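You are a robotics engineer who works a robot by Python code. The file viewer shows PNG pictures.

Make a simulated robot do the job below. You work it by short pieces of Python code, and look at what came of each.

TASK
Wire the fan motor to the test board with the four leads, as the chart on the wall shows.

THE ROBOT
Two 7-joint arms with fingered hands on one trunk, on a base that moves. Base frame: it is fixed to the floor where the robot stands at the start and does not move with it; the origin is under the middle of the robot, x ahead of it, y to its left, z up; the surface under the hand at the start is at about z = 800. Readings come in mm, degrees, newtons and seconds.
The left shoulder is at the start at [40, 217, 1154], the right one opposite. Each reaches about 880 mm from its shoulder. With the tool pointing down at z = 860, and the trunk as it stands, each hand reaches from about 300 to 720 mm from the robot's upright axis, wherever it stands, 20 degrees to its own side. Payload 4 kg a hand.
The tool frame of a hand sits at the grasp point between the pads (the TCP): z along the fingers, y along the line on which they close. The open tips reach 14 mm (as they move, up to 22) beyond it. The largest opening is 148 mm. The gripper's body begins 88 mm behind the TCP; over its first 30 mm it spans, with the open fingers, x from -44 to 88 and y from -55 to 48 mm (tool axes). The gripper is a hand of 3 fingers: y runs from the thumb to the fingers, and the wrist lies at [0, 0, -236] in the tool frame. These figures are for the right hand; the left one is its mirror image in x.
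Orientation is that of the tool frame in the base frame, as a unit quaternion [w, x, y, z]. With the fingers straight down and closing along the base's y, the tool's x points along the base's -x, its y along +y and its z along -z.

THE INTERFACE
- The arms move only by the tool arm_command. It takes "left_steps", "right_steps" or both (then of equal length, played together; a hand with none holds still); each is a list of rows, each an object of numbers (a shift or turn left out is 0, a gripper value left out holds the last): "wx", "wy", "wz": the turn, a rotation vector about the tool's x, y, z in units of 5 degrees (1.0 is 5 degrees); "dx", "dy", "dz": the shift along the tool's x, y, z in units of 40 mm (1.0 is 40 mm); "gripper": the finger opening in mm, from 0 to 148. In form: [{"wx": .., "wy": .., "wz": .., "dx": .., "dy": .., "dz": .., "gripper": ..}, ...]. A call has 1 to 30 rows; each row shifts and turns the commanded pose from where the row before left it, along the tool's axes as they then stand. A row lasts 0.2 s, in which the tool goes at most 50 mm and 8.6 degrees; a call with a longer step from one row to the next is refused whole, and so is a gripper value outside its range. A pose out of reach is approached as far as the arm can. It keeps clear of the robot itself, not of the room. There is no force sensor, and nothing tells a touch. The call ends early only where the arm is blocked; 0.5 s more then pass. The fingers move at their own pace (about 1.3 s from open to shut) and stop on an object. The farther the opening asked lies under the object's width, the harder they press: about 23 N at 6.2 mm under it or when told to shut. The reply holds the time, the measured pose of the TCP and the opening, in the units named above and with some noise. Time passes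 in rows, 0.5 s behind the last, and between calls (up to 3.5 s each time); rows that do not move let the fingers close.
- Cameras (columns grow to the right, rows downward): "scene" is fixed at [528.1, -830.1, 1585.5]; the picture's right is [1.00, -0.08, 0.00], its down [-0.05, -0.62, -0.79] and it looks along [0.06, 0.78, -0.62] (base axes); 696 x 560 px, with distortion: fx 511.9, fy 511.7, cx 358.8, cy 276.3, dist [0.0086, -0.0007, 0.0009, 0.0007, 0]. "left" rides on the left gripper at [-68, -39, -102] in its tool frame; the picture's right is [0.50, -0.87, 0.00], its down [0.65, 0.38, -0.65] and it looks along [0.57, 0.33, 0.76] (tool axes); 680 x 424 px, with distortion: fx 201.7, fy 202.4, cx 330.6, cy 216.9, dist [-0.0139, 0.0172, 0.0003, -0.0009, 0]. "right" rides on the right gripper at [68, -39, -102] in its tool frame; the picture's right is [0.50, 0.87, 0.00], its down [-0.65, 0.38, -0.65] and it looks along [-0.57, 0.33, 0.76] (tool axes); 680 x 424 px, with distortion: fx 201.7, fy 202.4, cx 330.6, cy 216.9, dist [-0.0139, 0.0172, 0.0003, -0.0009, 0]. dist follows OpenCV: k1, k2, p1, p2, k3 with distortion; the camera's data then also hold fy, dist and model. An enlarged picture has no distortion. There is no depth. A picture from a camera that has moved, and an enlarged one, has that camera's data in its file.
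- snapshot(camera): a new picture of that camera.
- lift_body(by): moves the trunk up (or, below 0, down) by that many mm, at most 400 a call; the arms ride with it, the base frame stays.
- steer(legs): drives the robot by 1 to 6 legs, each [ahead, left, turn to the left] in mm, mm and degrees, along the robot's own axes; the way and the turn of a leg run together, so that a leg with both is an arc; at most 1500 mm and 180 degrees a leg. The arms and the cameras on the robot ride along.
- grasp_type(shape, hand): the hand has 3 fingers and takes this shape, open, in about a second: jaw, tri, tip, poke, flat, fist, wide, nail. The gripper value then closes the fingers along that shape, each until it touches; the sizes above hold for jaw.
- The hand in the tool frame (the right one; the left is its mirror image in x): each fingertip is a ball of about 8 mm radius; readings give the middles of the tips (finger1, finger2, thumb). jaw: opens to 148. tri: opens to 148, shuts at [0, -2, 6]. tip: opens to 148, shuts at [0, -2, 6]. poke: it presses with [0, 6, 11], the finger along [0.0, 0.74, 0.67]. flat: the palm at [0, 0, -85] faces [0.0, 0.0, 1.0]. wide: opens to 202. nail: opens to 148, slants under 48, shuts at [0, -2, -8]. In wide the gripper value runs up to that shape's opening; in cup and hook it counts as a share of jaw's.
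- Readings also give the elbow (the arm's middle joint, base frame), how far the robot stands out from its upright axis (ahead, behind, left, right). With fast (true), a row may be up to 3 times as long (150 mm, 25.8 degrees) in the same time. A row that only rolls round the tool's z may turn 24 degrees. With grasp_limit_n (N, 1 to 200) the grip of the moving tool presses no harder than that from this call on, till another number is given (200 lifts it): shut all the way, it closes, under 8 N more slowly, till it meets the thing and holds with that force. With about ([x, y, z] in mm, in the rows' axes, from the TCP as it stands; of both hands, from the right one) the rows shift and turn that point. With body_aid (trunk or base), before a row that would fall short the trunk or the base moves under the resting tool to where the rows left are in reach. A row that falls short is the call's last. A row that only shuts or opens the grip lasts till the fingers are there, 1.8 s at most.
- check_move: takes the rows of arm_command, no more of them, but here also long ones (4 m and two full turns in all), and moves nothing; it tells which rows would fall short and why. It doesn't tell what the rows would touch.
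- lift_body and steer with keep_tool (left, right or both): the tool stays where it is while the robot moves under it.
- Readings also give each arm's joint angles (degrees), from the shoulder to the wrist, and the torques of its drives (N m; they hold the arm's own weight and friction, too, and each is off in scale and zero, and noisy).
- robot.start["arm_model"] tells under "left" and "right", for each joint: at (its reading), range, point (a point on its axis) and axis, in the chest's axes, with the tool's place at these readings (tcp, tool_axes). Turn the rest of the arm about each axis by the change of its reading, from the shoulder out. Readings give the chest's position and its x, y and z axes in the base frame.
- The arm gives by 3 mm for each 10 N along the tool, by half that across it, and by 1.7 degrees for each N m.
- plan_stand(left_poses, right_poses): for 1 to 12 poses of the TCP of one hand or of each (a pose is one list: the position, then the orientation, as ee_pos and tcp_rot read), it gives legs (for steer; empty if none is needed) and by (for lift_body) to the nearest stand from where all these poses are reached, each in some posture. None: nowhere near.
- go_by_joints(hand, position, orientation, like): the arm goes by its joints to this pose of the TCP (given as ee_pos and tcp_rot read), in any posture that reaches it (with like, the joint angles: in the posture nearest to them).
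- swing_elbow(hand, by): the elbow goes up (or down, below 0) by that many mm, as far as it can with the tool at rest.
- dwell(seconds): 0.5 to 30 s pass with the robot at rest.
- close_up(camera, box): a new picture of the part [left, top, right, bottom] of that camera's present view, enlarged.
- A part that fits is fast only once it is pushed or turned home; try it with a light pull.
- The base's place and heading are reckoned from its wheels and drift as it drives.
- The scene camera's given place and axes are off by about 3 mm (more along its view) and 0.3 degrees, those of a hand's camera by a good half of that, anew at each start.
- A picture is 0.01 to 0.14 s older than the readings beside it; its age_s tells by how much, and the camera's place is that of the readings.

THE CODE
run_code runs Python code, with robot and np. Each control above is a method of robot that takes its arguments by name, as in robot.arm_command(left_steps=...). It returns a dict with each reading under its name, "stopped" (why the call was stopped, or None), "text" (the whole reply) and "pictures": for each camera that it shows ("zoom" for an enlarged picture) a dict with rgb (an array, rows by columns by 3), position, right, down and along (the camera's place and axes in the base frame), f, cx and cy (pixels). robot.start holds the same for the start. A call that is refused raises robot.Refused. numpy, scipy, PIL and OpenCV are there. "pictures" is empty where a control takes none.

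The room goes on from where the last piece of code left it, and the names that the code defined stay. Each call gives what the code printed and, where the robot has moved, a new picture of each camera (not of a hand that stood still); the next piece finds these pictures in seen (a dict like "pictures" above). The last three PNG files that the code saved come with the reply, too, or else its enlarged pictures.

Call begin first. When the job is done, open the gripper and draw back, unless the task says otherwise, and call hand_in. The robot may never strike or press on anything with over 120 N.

Request:
begin()

```text
The code runs in /workdir/runs/start0.
time_s: 0.0
left_ee_pos: [533.3, 300.4, 1111.6]
left_tcp_rot: [0.0, 0.001, 1.0, 0.0]
left_opening: 147.8
left_shape: jaw
left_fingertips: [[-71.7, 40.8, 6.4], [71.1, 41.4, 5.8], [0.2, -82.0, 5.6]]
left_joint angles: [118.9, 42.8, -102.0, 80.8, -115.1, 126.0, -96.8]
left_joint torques: [17.83, -4.59, 6.99, -1.29, 0.02, 0.15, -0.16]
left_elbow: [296.6, 441.9, 1285.6]
right_ee_pos: [421.0, -165.4, 1109.5]
right_tcp_rot: [-0.001, 0.0, 1.0, 0.0]
right_opening: 148.2
right_shape: jaw
right_fingertips: [[70.3, 40.9, 6.3], [-71.1, 40.8, 5.8], [-0.2, -81.4, 5.5]]
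right_joint angles: [108.0, 37.5, -77.1, 109.9, -118.8, 135.9, 116.3]
right_joint torques: [17.3, -2.64, 5.66, -1.67, 0.1, -0.04, 0.14]
right_elbow: [332.1, -414.5, 1256.7]
trunk travel left (down, up): [-325.0, 181.0]
robot x, y, heading: [3.1, 2.8, 0.3]
stands out: [627.0, 276.0, 517.0, 484.0]
chest position: [4.7, 0.6, 1154.4]
chest axes: [[1.0, 0.0, -0.0046], [0.0, 1.0, -0.0004], [0.0046, 0.0004, 1.0]]
at 0 s; pictures: scene, right, left
```

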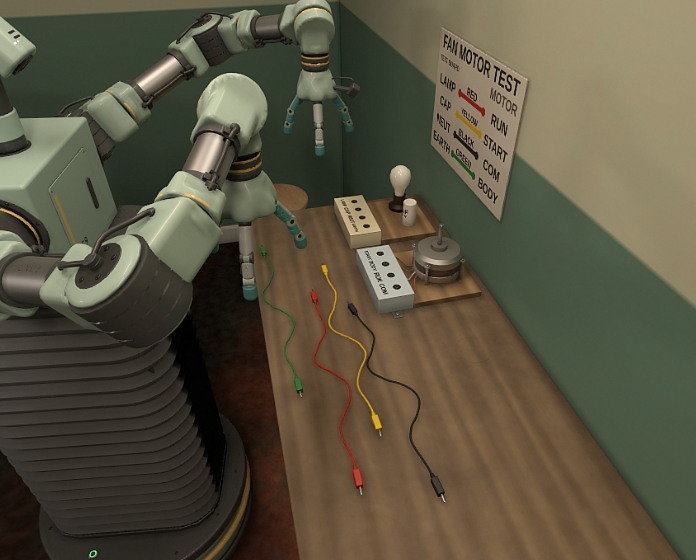

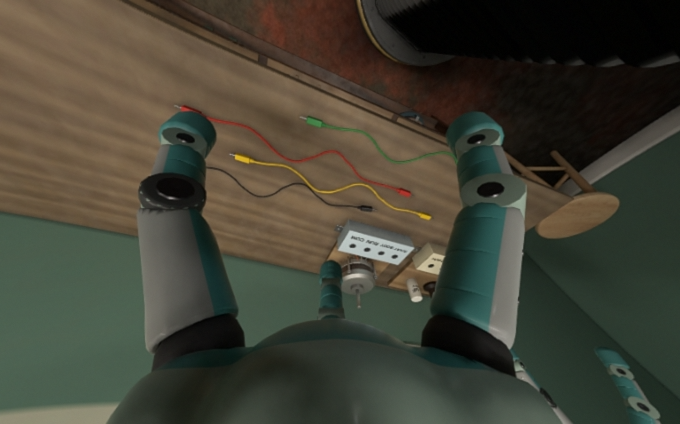

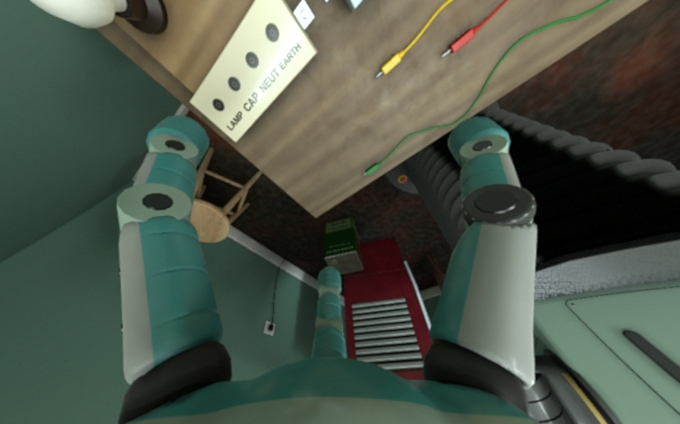

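```python
from PIL import Image
import cv2
def save(p,name):
    Image.fromarray(p['rgb']).save(name)
r=robot.close_up(camera='scene',box=[410,15,550,230]); save(r['pictures']['zoom'],'a.png'); print({k:v for k,v in r['pictures']['zoom'].items() if k!='rgb'}, r['pictures']['zoom']['rgb'].shape)
r=robot.close_up(camera='scene',box=[320,160,500,330]); save(r['pictures']['zoom'],'b.png')
r=robot.close_up(camera='scene',box=[230,230,480,520]); save(r['pictures']['zoom'],'c.png')
print(robot.start.keys())
print(robot.start['arm_model'])
for c,p in robot.start['pictures'].items(): print(c,{k:v for k,v in p.items() if k!='rgb'})
```

```text
{'position': array([ 528.1, -830.1, 1585.5]), 'right': array([ 0.9968, -0.0796,  0.    ]), 'down': array([-0.0493, -0.6173, -0.7852]), 'along': array([ 0.0625,  0.7827, -0.6193]), 'f': 1339.0, 'cx': 31.5, 'cy': 682.9, 'age_s': 0.104} (562, 696, 3)
dict_keys(['stopped', 'text', 'time_s', 'left_ee_pos', 'left_tcp_rot', 'left_opening', 'left_shape', 'left_fingertips', 'left_joint angles', 'left_joint torques', 'left_elbow', 'right_ee_pos', 'right_tcp_rot', 'right_opening', 'right_shape', 'right_fingertips', 'right_joint angles', 'right_joint torques', 'right_elbow', 'trunk travel left (down, up)', 'robot x, y, heading', 'stands out', 'chest position', 'chest axes', 'pictures', 'arm_model'])
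{'left': {'at': [118.9, 42.82, -102.03, 80.82, -115.1, 126.02, -96.81], 'range': [[-66.0, 170.0], [-23.0, 147.0], [-147.0, 147.0], [2.0, 144.0], [-164.0, 164.0], [-164.0, 164.0], [-172.0, 172.0]], 'point': [[34.7, 146.0, 1.0], [34.7, 216.1, 1.1], [104.9, 290.6, 40.3], [289.2, 442.7, 136.0], [373.8, 413.0, 163.4], [520.3, 299.7, 200.6], [520.8, 299.7, 145.6]], 'axis': [[0.0, -1.0, -0.0004], [-0.4873, -0.0003, 0.8732], [-0.6405, -0.6795, -0.3577], [0.3529, 0.1532, -0.923], [-0.7755, 0.5999, -0.1969], [-0.107, 0.8596, 0.4997], [-0.0083, -0.0004, 1.0]], 'slides': [False, False, False, False, False, False, False], 'tcp': [522.3, 299.8, -35.0], 'tool_axes': [[-1.0, -0.0002, -0.0083], [-0.0002, 1.0, 0.0005], [0.0083, 0.0004, -1.0]]}, 'right': {'at': [108.01, 37.53, -77.08, 109.87, -118.76, 135.9, 116.28], 'range': [[-66.0, 170.0], [-23.0, 147.0], [-147.0, 147.0], [2.0, 144.0], [-164.0, 164.0], [-164.0, 164.0], [-172.0, 172.0]], 'point': [[34.7, -146.8, 0.9], [34.7, -217.0, 0.9], [117.2, -283.8, 28.1], [324.6, -416.3, 103.6], [369.5, -342.6, 140.5], [408.9, -166.2, 195.4], [409.3, -166.2, 140.4]], 'axis': [[0.0, -1.0, -0.0004], [0.3134, 0.0004, -0.9496], [0.7531, -0.6093, 0.2483], [-0.4348, -0.1776, 0.8828], [0.2085, 0.9339, 0.2906], [-0.3795, 0.7767, -0.5027], [0.0079, 0.0007, -1.0]], 'slides': [False, False, False, False, False, False, False], 'tcp': [410.7, -166.0, -40.3], 'tool_axes': [[-1.0, -0.0002, -0.0079], [-0.0002, 1.0, 0.0007], [0.0079, 0.0007, -1.0]]}}
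scene {'position': array([ 528.1, -830.1, 1585.5]), 'right': array([ 0.9968, -0.0796,  0.    ]), 'down': array([-0.0493, -0.6173, -0.7852]), 'along': array([ 0.0625,  0.7827, -0.6193]), 'f': 511.9, 'cx': 358.8, 'cy': 276.3, 'fy': 511.7, 'dist': array([ 0.0086, -0.0007,  0.0009,  0.0007,  0.    ]), 'model': 'radial', 'age_s': 0.104}
right {'position': array([ 353.7, -204.9, 1212.1]), 'right': array([-4.994e-01,  8.664e-01, -3.000e-04]), 'down': array([0.6563, 0.3784, 0.6527]), 'along': array([ 0.5657,  0.3259, -0.7575]), 'f': 201.7, 'cx': 330.6, 'cy': 216.9, 'fy': 202.4, 'dist': array([-0.0139,  0.0172,  0.0003, -0.0009,  0.    ]), 'model': 'radial', 'age_s': 0.031}
left {'position': array([ 600.6,  261.3, 1214.8]), 'right': array([-5.004e-01, -8.658e-01,  8.000e-04]), 'down': array([-0.6542,  0.3787,  0.6548]), 'along': array([-0.5671,  0.3271, -0.7559]), 'f': 201.7, 'cx': 330.6, 'cy': 216.9, 'fy': 202.4, 'dist': array([-0.0139,  0.0172,  0.0003, -0.0009,  0.    ]), 'model': 'radial', 'age_s': 0.025}
at 0 s; pictures: a.png, b.png, c.png
```

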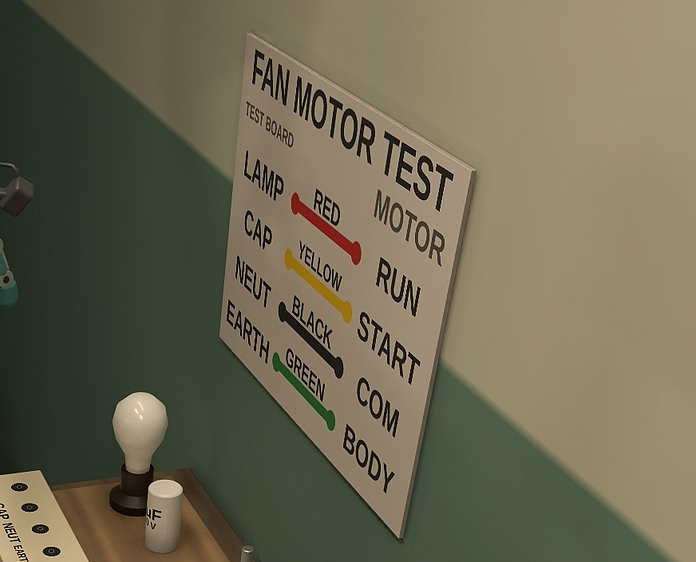

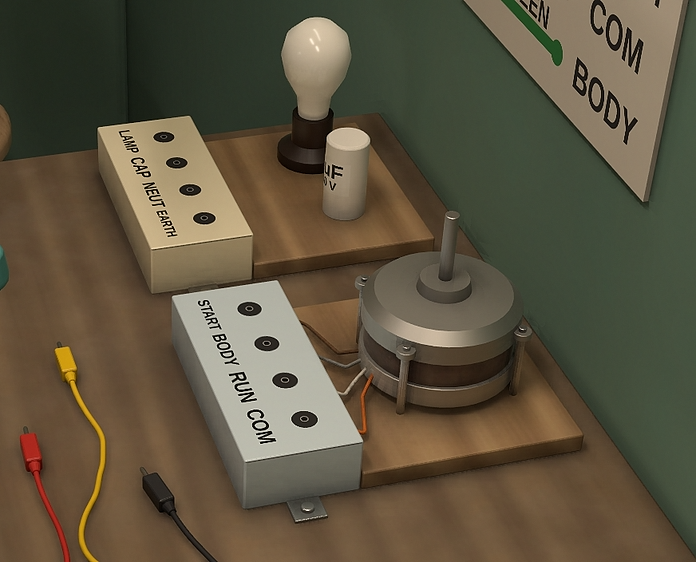

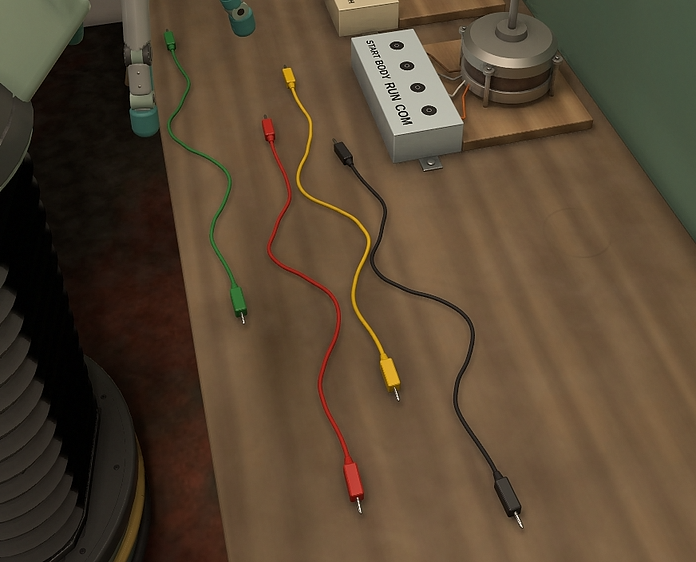

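```python
from scipy.spatial.transform import Rotation as Rot, Slerp
np.set_printoptions(precision=1,suppress=True,linewidth=160)
def q2R(q): return Rot.from_quat([q[1],q[2],q[3],q[0]]).as_matrix()
def R2q(R):
    q=Rot.from_matrix(R).as_quat(); return [float(q[3]),float(q[0]),float(q[1]),float(q[2])]
def Kof(p): return np.array([[p['f'],0,p['cx']],[0,p.get('fy',p['f']),p['cy']],[0,0,1.]])
def ray(p,uv):
    d=p.get('dist',None)
    x=cv2.undistortPoints(np.array([[uv]],float),Kof(p),None if d is None else np.array(d,float))[0,0]
    v=x[0]*np.array(p['right'])+x[1]*np.array(p['down'])+np.array(p['along'])
    return np.array(p['position'],float),v/np.linalg.norm(v)
def onz(p,uv,z):
    o,v=ray(p,uv); return o+v*(z-o[2])/v[2]
def proj(p,X):
    X=np.atleast_2d(np.array(X,float))-p['position']
    C=np.stack([X@p['right'],X@p['down'],X@p['along']],1)
    d=p.get('dist',None)
    uv,_=cv2.projectPoints(C,np.zeros(3),np.zeros(3),Kof(p),None if d is None else np.array(d,float))
    return uv[:,0].squeeze()
def tri(obs):
    A=np.zeros((3,3));b=np.zeros(3);rs=[]
    for p,uv in obs:
        o,v=ray(p,uv);M=np.eye(3)-np.outer(v,v);A+=M;b+=M@o;rs.append((o,M))
    X=np.linalg.solve(A,b)
    return X,np.array([np.linalg.norm(M@(X-o)) for o,M in rs])
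S0=robot.start['pictures']
def zoom(cam,box,name=None):
    p=robot.close_up(camera=cam,box=[int(b) for b in box])['pictures']['zoom']
    if name: save(p,name)
    return p
zb=zoom('scene',[320,160,500,330]); zc=zoom('scene',[230,230,480,520])
zl=zoom('left',[170,0,340,150],'a.png'); zr=zoom('right',[320,200,460,310],'b.png'); zl2=zoom('left',[340,0,520,190],'c.png')
for n,uv in dict(g1=(170,39),g2=(238,300),r1=(268,127),r2=(354,480),y1=(289,76),y2=(390,372),k1=(343,153),k2=(508,495)).items():
    print(n,onz(zc,uv,806))
```

```text
g1 [365.3 286.  806. ]
g2 [ 462.9 -173.4  806. ]
r1 [495.6  91.3 806. ]
r2 [ 563.2 -375.9  806. ]
y1 [523.7 190.7 806. ]
y2 [ 605.1 -270.4  806. ]
k1 [582.8  37.2 806. ]
k2 [ 690.3 -399.6  806. ]
at 0 s; pictures: a.png, b.png, c.png
```

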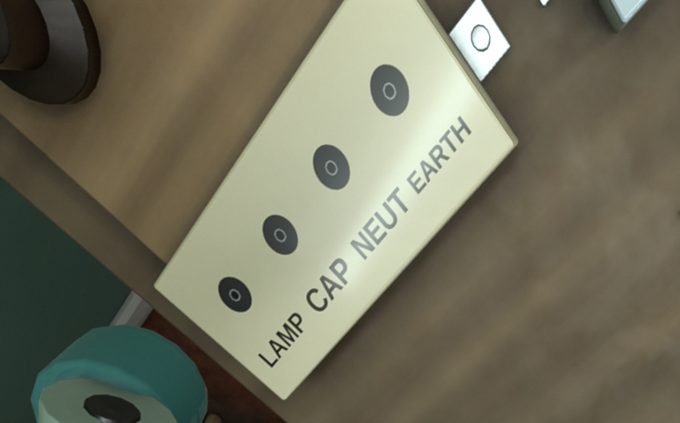

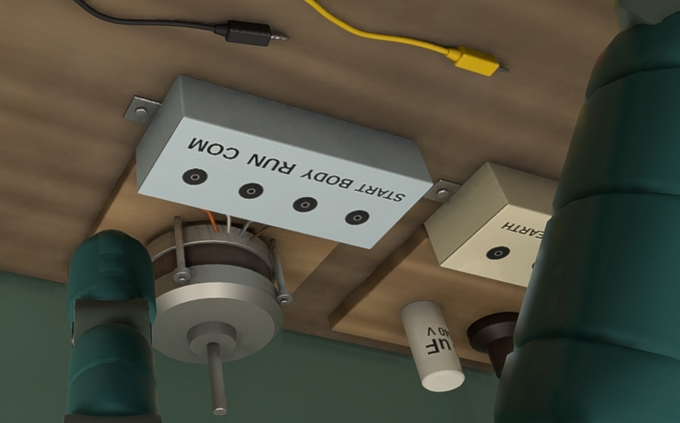

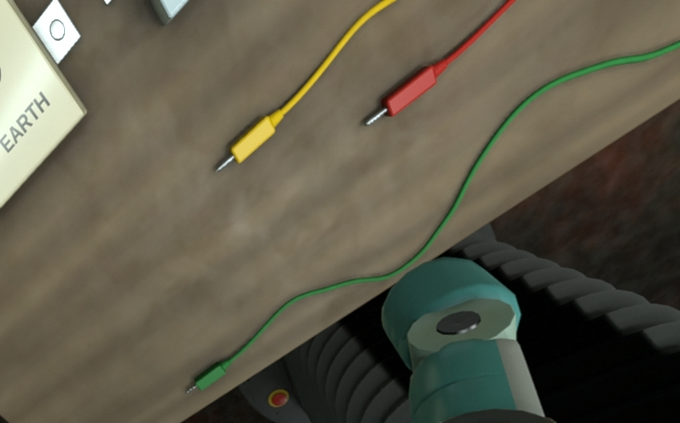

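```python
for n,a,b in [('LAMP',(164,137),(235,294)),('CAP',(176.5,162.5),(280,235)),('NEUT',(190,189.5),(331,167)),('EARTH',(204,218),(389.5,90))]:
    print(n,tri([(zb,a),(zl,b)]))
for n,a,b in [('START',(249,309),(357,217.5)),('BODY',(266,343),(304.5,204.5)),('RUN',(285,380),(251,190.5)),('COM',(304,419),(195,176.5))]:
    print(n,tri([(zb,a),(zr,b)]))
print('y1',tri([(zb,(65,360)),(zl2,(253,140)),(zr,(479,62))]))
print('r1',tri([(zb,(31,450)),(zl2,(411,91))]))
print('k1',tri([(zb,(157,489)),(zr,(248,32))]))
print('g1',tri([(zc,(170,39)),(zl2,(210,377))]))
print('ytip',tri([(zl2,(218,170)),(zr,(510,70))]))
print('bulb top',onz(zb,(316,20),950), 'shaft',tri([(zb,(452,214)),(zr,(220,411))]))
print('cap',tri([(zb,(348,139)),(zr,(443,380))]))
print('box corner',tri([(zb,(245,463)),(zr,(184,116))]),tri([(zb,(245,507)),(zr,(180,76))]))
for uv in [(172,296),(281,281),(362,442),(245,463),(98,127),(190,117),(253,236),(151,249)]: print(uv,onz(zb,uv,850))
```

```text
LAMP (array([621.8, 461.7, 839.7]), array([3.7, 3.7]))
CAP (array([629.1, 416.3, 840.8]), array([3.7, 3.7]))
NEUT (array([636.8, 370.5, 841.8]), array([3.7, 3.7]))
EARTH (array([644.2, 325.1, 842.5]), array([3.7, 3.7]))
START (array([661. , 183. , 851.4]), array([0.4, 0.4]))
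BODY (array([668.4, 139.6, 851.8]), array([0.5, 0.5]))
RUN (array([676.9,  98.1, 849.8]), array([0.4, 0.4]))
COM (array([684.5,  54.9, 849.4]), array([0.2, 0.2]))
y1 (array([526.1, 188.8, 807. ]), array([3.3, 1.9, 1.7]))
r1 (array([497.9,  87.3, 806.5]), array([1.8, 1.8]))
k1 (array([581.5,  30.5, 814.2]), array([0.4, 0.4]))
g1 (array([365.8, 288.1, 803.9]), array([1., 1.]))
ytip (array([523.3, 216.9, 802.1]), array([0.5, 0.5]))
bulb top [745.3 453.7 950. ] shaft (array([794.9, 141.9, 952.2]), array([1.9, 1.9]))
cap (array([760.7, 357. , 889. ]), array([2., 2.]))
box corner (array([639.9,  16.1, 847. ]), array([0.4, 0.4])) (array([640.9,  17. , 806.2]), array([0.2, 0.2]))
(172, 296) [605.6 206.9 850. ]
(281, 281) [689.8 220.  850. ]
(362, 442) [720.1  27.2 850. ]
(245, 463) [639.2  12.1 850. ]
(98, 127) [560.8 465.6 850. ]
(190, 117) [642.1 476.7 850. ]
(253, 236) [675.6 283.6 850. ]
(151, 249) [594.  271.6 850. ]
at 0 s; pictures: none, as the robot has not moved
```

```python
import time
last=robot.start
def pose(h,r=None):
    r=r or last
    return np.array(r[h+'_ee_pos'],float),q2R(r[h+'_tcp_rot'])
def upd(r):
    global last
    last=r
    if r.get('stopped'): print('STOPPED',r['stopped'])
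    return r
def rows_between(p0,R0,p1,R1,step=30,ang=6,n=None,grip=None):
    rv=Rot.from_matrix(R0.T@R1).as_rotvec()
    if n is None: n=int(max(1,np.ceil(np.linalg.norm(p1-p0)/step),np.ceil(np.degrees(np.linalg.norm(rv))/ang)))
    rows=[];R=R0
    for i in range(n):
        d=R.T@((p1-p0)/n)/40; w=np.degrees(rv/n)/5
        row=dict(dx=float(d[0]),dy=float(d[1]),dz=float(d[2]),wx=float(w[0]),wy=float(w[1]),wz=float(w[2]))
        if grip is not None: row['gripper']=float(grip)
        rows.append(row); R=R@Rot.from_rotvec(rv/n).as_matrix()
    return rows
def cmd(h,rows,**kw):
    for i in range(0,len(rows),30):
        r=upd(robot.arm_command(**{h+'_steps':rows[i:i+30]},**kw))
        if r.get('stopped'): break
    return r
def grip(h,g,**kw):
    r=cmd(h,[dict(gripper=float(g))],**kw); return r
for sh in ['jaw','tri','tip','nail']:
    upd(robot.grasp_type(shape=sh,hand='right'))
    for g in [40,25,12]:
        r=grip('right',g); print(sh,g,r['right_opening'],r['right_fingertips'])
    save(r['pictures']['right'],f'{sh}.png') if 'right' in r['pictures'] else None
print(r['text'])
```

```text
jaw 40 39.9 [[24.5, 14.8, 5.7], [-23.4, 13.4, 5.9], [-0.1, -27.3, 5.9]]
jaw 25 24.6 [[16.8, 9.8, 5.8], [-17.5, 10.0, 6.1], [-0.1, -21.0, 6.2]]
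jaw 12 10.1 [[11.0, 5.6, 6.1], [-10.8, 5.3, 5.4], [0.3, -12.6, 5.8]]
tri 40 37.8 [[19.0, 11.3, 3.8], [-18.7, 10.3, 4.4], [-0.4, -26.7, 4.9]]
tri 25 24.4 [[15.7, 9.3, 4.3], [-15.8, 8.5, 4.6], [-0.1, -19.3, 5.8]]
tri 12 12.2 [[9.2, 4.7, 3.8], [-9.0, 5.0, 4.3], [0.3, -10.3, 5.1]]
tip 40 40.0 [[22.0, 13.4, 4.8], [-22.2, 13.3, 5.0], [0.2, -29.5, 6.5]]
tip 25 24.3 [[17.2, 9.7, 5.5], [-16.7, 10.1, 5.5], [0.3, -20.2, 5.5]]
tip 12 12.4 [[9.0, 5.3, 4.1], [-8.8, 5.2, 3.9], [0.2, -10.2, 3.8]]
nail 40 40.1 [[24.5, 14.0, -9.0], [-24.0, 13.4, -9.8], [0.6, -27.9, -8.3]]
nail 25 23.5 [[16.5, 8.7, -8.4], [-17.2, 8.3, -8.1], [-0.3, -20.1, -8.5]]
nail 12 10.9 [[10.8, 6.5, -7.7], [-11.3, 6.5, -7.9], [0.5, -14.2, -7.5]]
time_s: 25.0
left_ee_pos: [533.3, 300.2, 1111.5]
left_tcp_rot: [-0.001, 0.001, 1.0, 0.0]
left_opening: 147.8
left_shape: jaw
left_fingertips: [[-71.7, 40.8, 6.4], [71.1, 41.4, 5.8], [0.2, -82.0, 5.6]]
left_joint angles: [118.9, 42.8, -102.1, 80.8, -115.1, 126.0, -96.8]
left_joint torques: [17.92, -4.74, 6.78, -1.48, 0.03, 0.18, -0.17]
left_elbow: [296.6, 441.9, 1285.6]
right_ee_pos: [418.4, -165.3, 1109.9]
right_tcp_rot: [-0.001, 0.0, 1.0, 0.0]
right_opening: 10.9
right_shape: nail
right_fingertips: [[10.8, 6.5, -7.7], [-11.3, 6.5, -7.9], [0.5, -14.2, -7.5]]
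right_joint angles: [108.1, 37.5, -77.0, 110.0, -118.6, 136.0, 116.4]
right_joint torques: [16.28, -2.15, 6.23, -2.02, 0.14, -0.04, 0.08]
right_elbow: [332.1, -414.5, 1256.7]
right joints allow a turn about the tool's z of: [70.0, -290.0]
trunk travel left (down, up): [-325.0, 181.0]
robot x, y, heading: [3.1, 2.8, 0.3]
stands out: [627.0, 276.0, 517.0, 484.0]
chest position: [4.7, 0.6, 1154.4]
chest axes: [[1.0, 0.0, -0.0046], [0.0, 1.0, -0.0004], [0.0046, 0.0004, 1.0]]
at 25 s; pictures: scene, right
```

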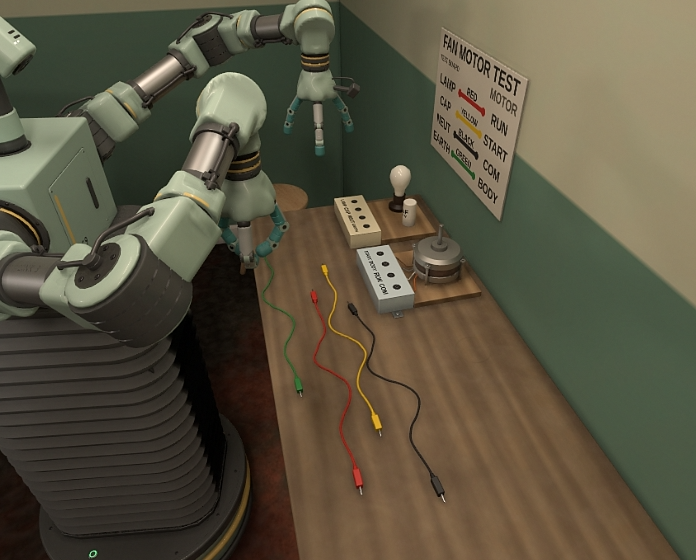

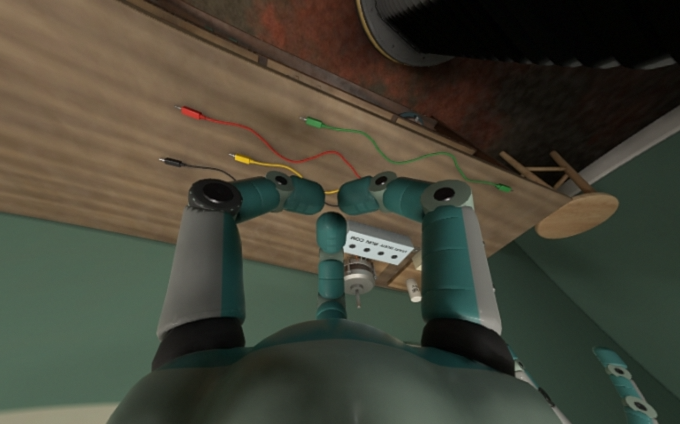

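```python
upd(robot.grasp_type(shape='jaw',hand='right'))
r=grip('right',12); print(r['right_opening'],r['right_fingertips'],r['right_ee_pos'])
zh=zoom('scene',[190,150,330,300],'a.png')
zp=zoom('scene',[340,410,456,510],'b.png')
zq=zoom('right',[150,80,270,180],'c.png')
```

```text
13.1 [[10.4, 5.9, 4.8], [-10.8, 6.6, 5.6], [0.5, -14.4, 6.1]] [418.4, -165.3, 1109.9]
at 29 s; pictures: scene, a.png, b.png, c.png
```

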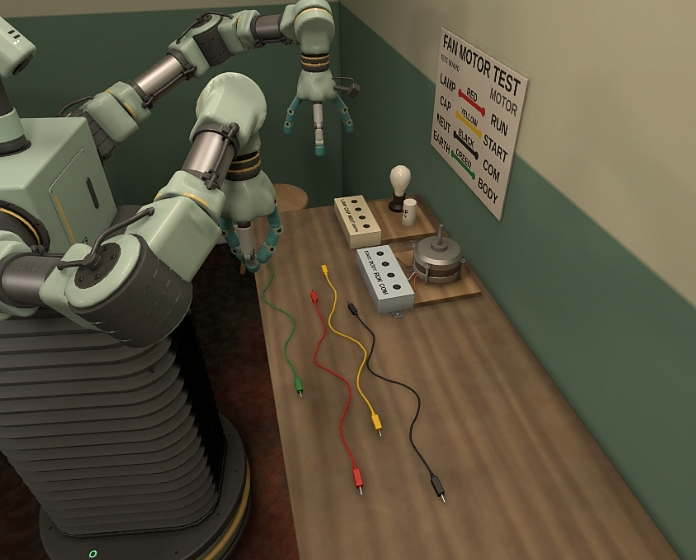

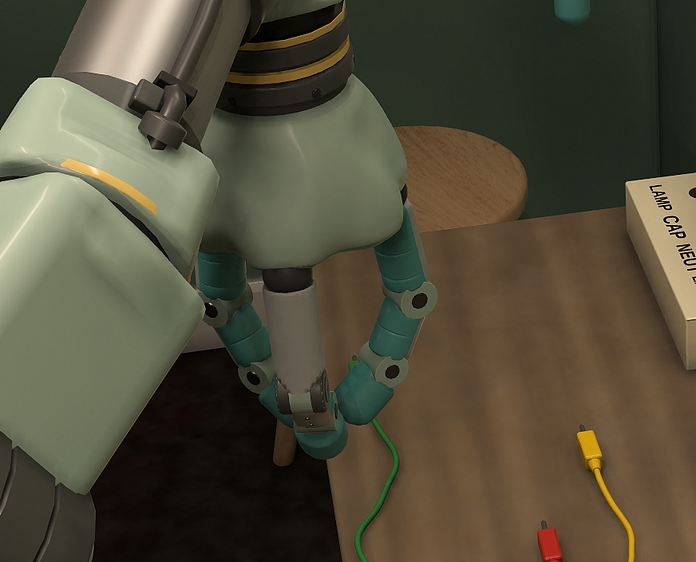

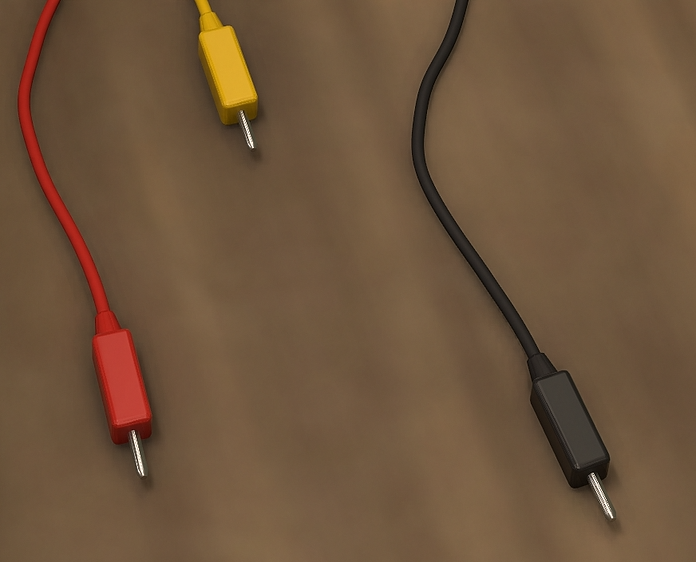

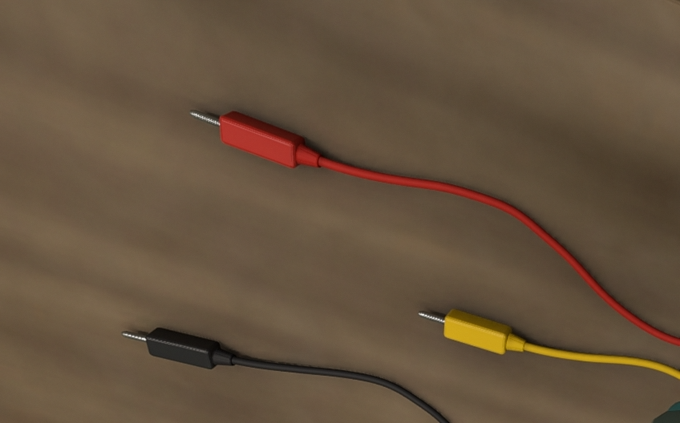

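```python
for n,uv,z in [('pin tip',(142,475),807),('pin base',(133,432),807),('top front L',(112,427),814),('top front R',(150,422),814),('top rear L',(94,335),814),('top rear R',(127,330),814),('relief end',(104,312),807)]:
    print(n,onz(zp,uv,z))
print('tri tip',tri([(zp,(142,475)),(zq,(191,112))]), tri([(zp,(613,518)),(zq,(122,333))]), tri([(zp,(252,148)),(zq,(419,314))]))
print('table edge',[onz(S0['scene'],uv,800) for uv in [(260,310),(300,558),(256,214),(335,206),(482,293),(690,540)]])
AM=robot.start['arm_model']
def fk(h,q,full=False):
    m=AM[h];R=np.eye(3);t=np.zeros(3);pts=[]
    for i in range(7):
        a=np.array(m['axis'][i]);a/=np.linalg.norm(a);p=np.array(m['point'][i])
        pts.append(R@p+t)
        Ri=Rot.from_rotvec(a*np.radians(q[i]-m['at'][i])).as_matrix()
        t=R@(p-Ri@p)+t;R=R@Ri
    P=R@np.array(m['tcp'])+t;RR=R@np.array(m['tool_axes']).T
    return (P,RR,np.array(pts)) if full else (P,RR)
from scipy.optimize import least_squares
def chest(r=None):
    r=r or last
    return np.array(r['chest position']),np.array(r['chest axes']).T
def ik(h,P,R,q0,ch=None,w=0.02):
    c,C=ch or chest()
    Pc=C.T@(P-c);Rc=C.T@R
    rg=np.array(AM[h]['range']);lo=rg[:,0]+4;hi=rg[:,1]-4
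    q0=np.clip(q0,lo+.1,hi-.1)
    def f(q):
        p,r=fk(h,q);return np.r_[p-Pc,np.degrees(Rot.from_matrix(Rc.T@r).as_rotvec())*4,w*(q-q0)]
    s=least_squares(f,q0,bounds=(lo,hi),max_nfev=60)
    e=np.linalg.norm(s.fun[:6]);pts=fk(h,s.x,True)[2]@C.T+c
    return s.x,e,pts
def iks(h,P,R,ch=None,n=12):
    rg=np.array(AM[h]['range']);rng=np.random.default_rng(0);out=[]
    for i in range(n):
        q0=np.array(last[h+'_joint angles']) if i==0 else rng.uniform(rg[:,0],rg[:,1])
        q,e,pts=ik(h,P,R,q0,ch)
        if e<2: out.append((q,pts))
    return out
Z=np.array([0,0,1.])
def hdir(a): return np.array([np.cos(np.radians(a)),np.sin(np.radians(a)),0])
def Rpick(a,beta):
    d=hdir(a);s,c=np.sin(np.radians(beta)),np.cos(np.radians(beta))
    z=c*d-s*Z;y=-(s*d+c*Z);return np.stack([np.cross(y,z),y,z],1)
def Rins(a,beta):
    e=hdir(a);s,c=np.sin(np.radians(beta)),np.cos(np.radians(beta))
    z=-c*Z+s*e;y=s*Z+c*e;return np.stack([np.cross(y,z),y,z],1)
for h,P,R,nm in [('right',[563,-370,820],Rpick(-85,42),'R pick r2'),('right',[690,-395,820],Rpick(-75,42),'R pick k2'),('right',[463,-170,820],Rpick(-85,42),'R pick g2'),
   ('left',[582,25,820],Rpick(105,42),'L pick k1'),('left',[524,185,820],Rpick(100,42),'L pick y1'),('left',[365,280,820],Rpick(100,42),'L pick g1'),
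   ('right',[524,185,820],Rpick(100,42),'R pick y1'),('right',[661,183,880],Rins(100,36),'R ins START e=+Y'),('right',[661,183,880],Rins(45,36),'R ins START e=45'),('left',[622,462,880],Rins(-80,36),'L ins LAMP e=-Y'),('left',[622,462,880],Rins(10,36),'L ins LAMP e=X')]:
    print(nm)
    for q,pts in iks(h,np.array(P,float),R,n=8)[:4]: print('   ',q,'elbow',pts[3])
```

```text
pin tip [ 566.1 -405.6  807. ]
pin base [ 564.6 -392.6  807. ]
top front L [ 558.5 -394.5  814. ]
top front R [ 569.4 -393.9  814. ]
top rear L [ 555.4 -365.6  814. ]
top rear R [ 565.1 -364.8  814. ]
relief end [ 559.1 -354.2  807. ]
tri tip (array([ 567.1, -404.6,  806.1]), array([1., 1.])) (array([ 696.7, -427.9,  805.9]), array([0.3, 0.3])) (array([ 610.2, -300.8,  806.8]), array([1.1, 1.1]))
table edge [array([372.3,  56.6, 800. ]), array([ 469.1, -490.9,  800. ]), array([330.5, 480.7, 800. ]), array([563.3, 508.1, 800. ]), array([894.2,  75.5, 800. ]), array([1049.3, -509.8,  800. ])]
R pick r2
    [  87.4   27.  -121.3   78.5 -156.2  117.3  104.4] elbow [ 375.3 -359.6 1124.1]
    [ 62.5  30.2 -74.8  78.5 140.7 156.6  55.6] elbow [ 336.  -375.  1009.6]
    [  85.8   27.9 -118.    78.5 -160.   120.1  101.7] elbow [ 372.8 -363.6 1116.2]
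    [  41.3  -19.    26.6   78.6  -43.1 -101.9  -90.5] elbow [ 290.4 -110.3  910.1]
R pick k2
    [  79.5   15.2 -112.5   35.9 -152.2   93.5   82.3] elbow [ 391.  -285.7 1078.6]
    [ 67.   14.9 -64.   35.9 160.  105.7  63.7] elbow [ 375.8 -284.  1026.4]
    [  82.1  -12.3  123.3   36.1 -156.4  -55.   -76.8] elbow [ 396.  -163.5 1089.3]
    [  70.8  -14.4   79.2   36.1 -103.1  -65.   -89.3] elbow [ 382.2 -154.  1041.6]
R pick g2
    [  88.     5.8 -122.    91.1 -148.8  133.7  123.3] elbow [ 404.6 -228.  1126.7]
    [  84.5    7.8 -116.5   91.1 -160.   143.3  115.3] elbow [ 402. -239. 1107.]
L pick k1
L pick y1
    [  81.7    4.3 -112.7   62.9 -160.   144.1  103.1] elbow [ 400.3  216.2 1091.1]
L pick g1
    [  83.    26.8 -116.4  112.8 -160.   148.5  130.7] elbow [ 373.3  357.6 1100.5]
R pick y1
    [  88.4   -3.8 -130.    59.   -14.5   40.1 -102.1] elbow [ 401.6 -168.9 1125.4]
    [  55.8   -2.2  -55.7   59.  -121.3   81.5  -81.3] elbow [ 350.2 -177.8  964.8]
    [  53.2   -4.2  -48.8   59.  -129.5   86.9  -84.2] elbow [ 341.6 -167.   953.8]
    [  62.     1.   -70.3   59.  -104.    70.4  -77.2] elbow [ 367.  -194.2  992.4]
R ins START e=+Y
R ins START e=45
    [  69.8  -10.9  -62.9   49.6 -151.3   74.2  168. ] elbow [ 376.1 -121.2 1046.1]
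    [  66.7  -12.8  -54.2   49.6 -160.    78.4  162.9] elbow [ 368.5 -111.9 1032.4]
L ins LAMP e=-Y
L ins LAMP e=X
    [  93.3   62.2 -111.    88.8 -131.    52.8 -142.2] elbow [ 234.8  526.8 1155.7]
    [111.9   5.3 143.   88.8 -56.2 -39.9 -94.7] elbow [ 384.2  268.6 1268.2]
    [111.9   5.3 143.   88.8 -56.1 -39.9 -94.7] elbow [ 384.2  268.6 1268.2]
    [-58.3 143.    4.7  88.9  53.9 -10.3 102.2] elbow [ 304.7  434.6 1283.5]
at 29 s; pictures: none, as the robot has not moved
```

```python
P,R=pose('right')
def onplane(p,uv,P0,n):
    o,v=ray(p,uv);return o+v*((P0-o)@n)/(v@n)
rad=R@np.array([-.866,.5,0]);n=np.cross(rad,R[:,2]); 
if n@(zh['position']-P)<0:n=-n
for uv in [(420,300),(392,372)]:
    for off in (9,12):
        X=onplane(zh,uv,P+n*off,n)-P;print(uv,off,'r',X@rad,'z',X@R[:,2])
for uv in [(438,300),(408,376),(392,395),(375,416),(355,425),(340,410),(337,390),(355,366)]:
    X=onplane(zh,uv,P,n)-P;print(uv,'r %.1f z %.1f'%(X@rad,X@R[:,2]))
def goto(h,P1,R1=None,step=30,ang=6,grip=None,n=None,fix=0,tol=0.5,**kw):
    P0,R0=pose(h); R1=R0 if R1 is None else R1; P1=np.array(P1,float)
    r=cmd(h,rows_between(P0,R0,P1,R1,step,ang,n,grip),**kw)
    for i in range(fix):
        P0,R0=pose(h)
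        if r.get('stopped') or (np.linalg.norm(P0-P1)<tol and Rot.from_matrix(R0.T@R1).magnitude()<0.004): break
        r=cmd(h,rows_between(P0,R0,P1,R1,n=1))
    P0,R0=pose(h)
    print(h,'at',P0,'err',P0-P1,'ang %.2f'%np.degrees(Rot.from_matrix(R0.T@R1).magnitude()),'q',np.array(last[h+'_joint angles']))
    return r
def Rz(a): return Rot.from_euler('z',a,degrees=True).as_matrix()
Rdown=np.diag([-1.,1,-1])
r=goto('left',[590,390,1020],Rdown)
r=goto('left',[590,390,980],Rdown)
```

```text
(420, 300) 9 r 40.56136991925287 z -39.08970235774502
(420, 300) 12 r 39.2148396365793 z -41.19909947294017
(392, 372) 9 r 24.184506639533133 z -9.063656750431797
(392, 372) 12 r 22.917076504163617 z -11.31807947828093
(438, 300) r 52.8 z -29.7
(408, 376) r 35.1 z 2.6
(392, 395) r 26.7 z 9.3
(375, 416) r 17.7 z 16.8
(355, 425) r 8.1 z 17.5
(340, 410) r 2.4 z 7.2
(337, 390) r 2.4 z -3.3
(355, 366) r 11.8 z -11.9
left at [ 588.   390.4 1020. ] err [-2.   0.4  0. ] ang 0.16 q [ 108.1   44.  -105.    63.6 -115.5  114.8 -109.7]
left at [588.2 390.8 980.9] err [-1.8  0.8  0.9] ang 0.26 q [ 103.6   45.4 -103.4   66.2 -115.4  109.7 -105.7]
at 33 s; pictures: scene, left
```

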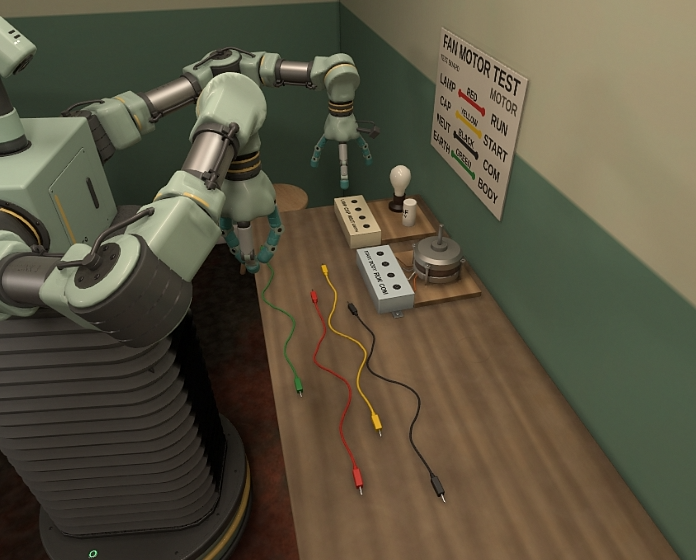

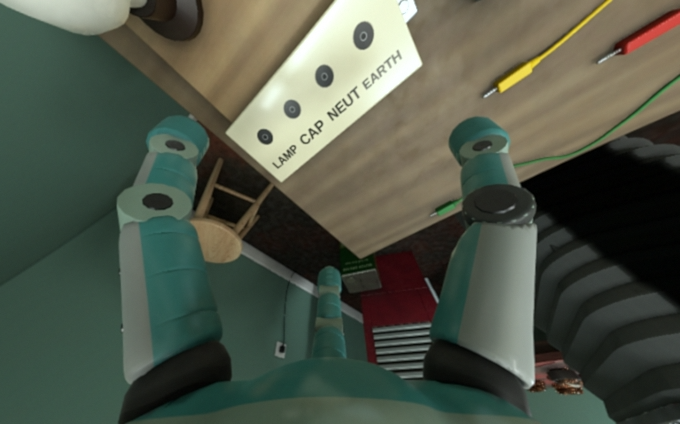

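```python
SOCK=dict(LAMP=[621.8,461.7,846],CAP=[629.1,416.3,846],NEUT=[636.8,370.5,846],EARTH=[644.2,325.1,846],START=[661,183,848],BODY=[668.4,139.6,848],RUN=[676.9,98.1,848],COM=[684.5,54.9,848])
SOCK={k:np.array(v,float) for k,v in SOCK.items()}
def snap(cam): return robot.snapshot(camera=cam)['pictures'][cam]
def zoom_at(cam,X,k=6,name=None,p=None):
    p=p or snap(cam);H,W=p['rgb'].shape[:2]
    u,v=proj(p,X);w,h=W/k,H/k
    l=min(max(u-w/2,0),W-w);t=min(max(v-h/2,0),H-h)
    return zoom(cam,[round(l),round(t),round(l+w),round(t+h)],name)
def find_sock(z,X,dbg=None):
    u,v=proj(z,X);d=np.linalg.norm(X-z['position']);rpx=z['f']*9/d
    g=cv2.GaussianBlur(cv2.cvtColor(z['rgb'],cv2.COLOR_RGB2GRAY),(0,0),0.8).astype(float)
    H,W=g.shape;m=int(rpx*2.6)
    if not(0<u<W and 0<v<H): return None
    x0,x1,y0,y1=int(max(0,u-m)),int(min(W,u+m)),int(max(0,v-m)),int(min(H,v+m))
    s=g[y0:y1,x0:x1];lo,hi=np.percentile(s,4),np.percentile(s,70)
    b=(s<(lo+hi)/2).astype(np.uint8)
    cs,_=cv2.findContours(b,cv2.RETR_EXTERNAL,cv2.CHAIN_APPROX_NONE);best=None
    for c in cs:
        if len(c)<20: continue
        A=cv2.contourArea(c);e=cv2.fitEllipse(c);Ae=np.pi*e[1][0]*e[1][1]/4
        if A<0.25*np.pi*rpx**2 or A>3*np.pi*rpx**2 or abs(A/Ae-1)>0.03: continue
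        if c[:,0,0].min()==0 or c[:,0,1].min()==0 or c[:,0,0].max()==s.shape[1]-1 or c[:,0,1].max()==s.shape[0]-1: continue
        dd=np.hypot(e[0][0]+x0-u,e[0][1]+y0-v)
        if best is None or dd<best[0]: best=(dd,c[:,0]+[x0,y0])
    if best is None: return None
    # centre of the circle on the level plane
    pts=np.array([onz(z,tuple(map(float,q)),X[2])[:2] for q in best[1][::2]])
    A=np.c_[2*pts,np.ones(len(pts))];sol=np.linalg.lstsq(A,(pts**2).sum(1),rcond=None)[0]
    rad=np.sqrt(sol[2]+sol[0]**2+sol[1]**2);res=np.std(np.linalg.norm(pts-sol[:2],axis=1))
    if res>0.35: return None
    return proj(z,[sol[0],sol[1],X[2]]),rad,res
OBS=[]
def strip(z): return {k:v for k,v in z.items() if k!='rgb'}
def collect(cam,names):
    p=snap(cam);H,W=p['rgb'].shape[:2];out=[]
    for n in names:
        u,v=proj(p,SOCK[n])
        if (SOCK[n]-p['position'])@p['along']<20 or not(15<u<W-15 and 15<v<H-15): continue
        d=np.linalg.norm(SOCK[n]-p['position'])
        z=zoom_at(cam,SOCK[n],k=6 if d>250 else 4,p=p);f=find_sock(z,SOCK[n])
        if f is None: continue
        OBS.append((cam,strip(z),n,f[0]));out.append((n,onz(z,f[0],SOCK[n][2]).round(1).tolist(),round(float(f[1]),1)))
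    print(cam,out)
collect('scene',SOCK);collect('left',SOCK);collect('right',SOCK)
def Rt(yaw,tx=0,ty=0): return Rz(yaw)@Rot.from_euler('xy',[tx,ty],degrees=True).as_matrix()@Rdown
for P1,R1 in [([600,300,960],Rt(0,0,-15)),([600,330,960],Rt(-45,0,-15)),([600,380,950],Rt(-90,0,-20)),([580,330,950],Rt(-120,0,0))]:
    rows=rows_between(*pose('left'),np.array(P1,float),R1)
    c=robot.check_move(left_steps=rows);print(c['text'][:300])
    break
save(zoom_at('left',SOCK['NEUT'],4),'a.png')
```

```text
scene [('LAMP', [617.0, 451.0, 846.0], 8.6), ('CAP', [624.7, 406.9, 846.0], 8.7), ('NEUT', [632.3, 362.9, 846.0], 8.7), ('EARTH', [640.1, 319.0, 846.0], 8.7), ('START', [662.0, 188.8, 848.0], 8.7), ('BODY', [669.6, 144.9, 848.0], 8.8), ('RUN', [677.4, 101.0, 848.0], 8.8), ('COM', [685.2, 57.0, 848.0], 8.8)]
left [('LAMP', [623.5, 458.9, 846.0], 9.0), ('CAP', [631.1, 414.2, 846.0], 9.0), ('NEUT', [638.7, 369.3, 846.0], 9.0), ('EARTH', [646.3, 324.7, 846.0], 9.0)]
right [('START', [661.8, 186.7, 848.0], 8.5), ('BODY', [669.4, 143.2, 848.0], 8.5), ('RUN', [676.8, 99.8, 848.0], 8.5), ('COM', [684.2, 56.3, 848.0], 8.5)]
every row is in reach
left fingertips at the last pose, as now bent (base frame): [[672.0, 340.0, 974.0], [535.0, 340.0, 937.0], [603.0, 217.0, 955.0]]
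at 33 s; pictures: scene, a.png
```

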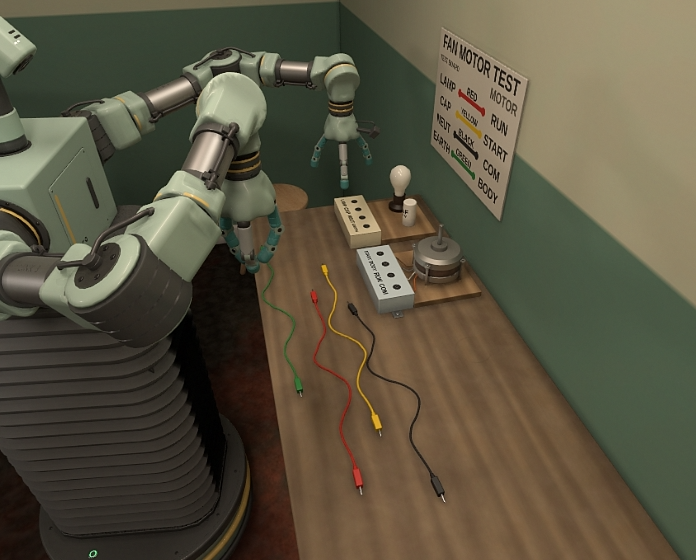

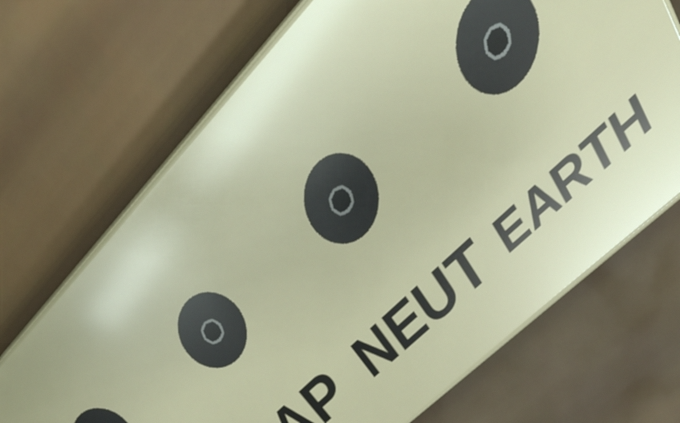

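```python
def safe_goto(h,P1,R1,**kw):
    rows=rows_between(*pose(h),np.array(P1,float),R1,step=45,ang=8)
    if len(rows)>30: rows=rows_between(*pose(h),np.array(P1,float),R1,n=30)
    c=robot.check_move(**{h+'_steps':rows})
    if not c['text'].startswith('every row'): print('NOT OK',c['text']); return None
    return goto(h,P1,R1,**kw)
for P1,R1 in [([590,300,960],Rt(0,0,-15)),([570,330,950],Rt(-45,0,-10)),([560,380,950],Rt(-90,0,0)),([560,330,940],Rt(-90,20,0)),([560,280,940],Rt(-130,10,0)),([560,250,950],Rt(-160,0,0)),([520,350,1000],Rt(-110,25,0))]:
    if safe_goto('left',P1,R1,grip=110) is None: continue
    upd(robot.dwell(seconds=0.5))
    collect('left',SOCK)
```

```text
left at [591.9 298.3 962.2] err [ 1.9 -1.7  2.2] ang 0.31 q [  98.    48.1  -95.5   92.2 -124.3   95.1  -73.6]
left [('LAMP', [623.6, 460.5, 846.0], 9.0), ('CAP', [631.2, 415.7, 846.0], 9.1), ('NEUT', [638.9, 370.7, 846.0], 9.1), ('EARTH', [646.8, 325.7, 846.0], 8.9)]
left at [569.9 330.8 949.3] err [-0.1  0.8 -0.7] ang 0.22 q [  99.3   51.8  -99.4   85.3 -110.1   93.6 -130.4]
left [('LAMP', [624.4, 461.0, 846.0], 9.0), ('CAP', [632.0, 416.3, 846.0], 9.1), ('NEUT', [639.6, 371.3, 846.0], 9.0), ('EARTH', [647.1, 326.5, 846.0], 9.0)]
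NOT OK left hand would fall short: row 6 (row 6: joint 7 at its end (1 is at the shoulder); short by 8.0 mm and 7.0 degrees; another posture of the arm reaches the last pose; with body_aid the robot looks for a place from which the rows are in reach)
left fingertips at the last pose, as now bent (base frame): [[592.0, 326.0, 944.0], [592.0, 436.0, 945.0], [497.0, 381.0, 944.0]]
left at [559.9 331.  939.4] err [-0.1  1.  -0.6] ang 0.32 q [ 102.2   56.9 -105.5  104.1 -124.3   82.7 -154.2]
left [('LAMP', [626.1, 459.1, 846.0], 8.9), ('CAP', [633.6, 414.5, 846.0], 9.0), ('NEUT', [641.3, 369.6, 846.0], 8.9), ('EARTH', [648.8, 324.9, 846.0], 8.9)]
NOT OK left hand would fall short: row 4, 5, 6 (row 4: joint 7 at its end (1 is at the shoulder); short by 8.0 mm and 6.0 degrees; another posture of the arm reaches the last pose; with body_aid the robot looks for a place from which the rows are in reach)
left fingertips at the last pose, as now bent (base frame): [[550.0, 217.0, 940.0], [621.0, 301.0, 940.0], [514.0, 319.0, 924.0]]
NOT OK left hand would fall short: row 4, 5, 6, 7, 8, 9, 10 (row 4: joint 7 at its end (1 is at the shoulder); short by 8.0 mm and 7.0 degrees; another posture of the arm reaches the last pose; with body_aid the robot looks for a place from which the rows are in reach)
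left fingertips at the last pose, as now bent (base frame): [[519.0, 201.0, 944.0], [623.0, 238.0, 944.0], [539.0, 309.0, 945.0]]
NOT OK left hand would fall short: row 3 (row 3: joint 3, 7 at its end (1 is at the shoulder); short by 3.0 mm and 1.0 degrees; another posture of the arm reaches the last pose; with body_aid the robot looks for a place from which the rows are in reach)
left fingertips at the last pose, as now bent (base frame): [[531.0, 287.0, 1009.0], [569.0, 390.0, 1009.0], [469.0, 368.0, 969.0]]
at 40 s; pictures: scene, left, 086_zoom.png, 087_zoom.png, 088_zoom.png
```

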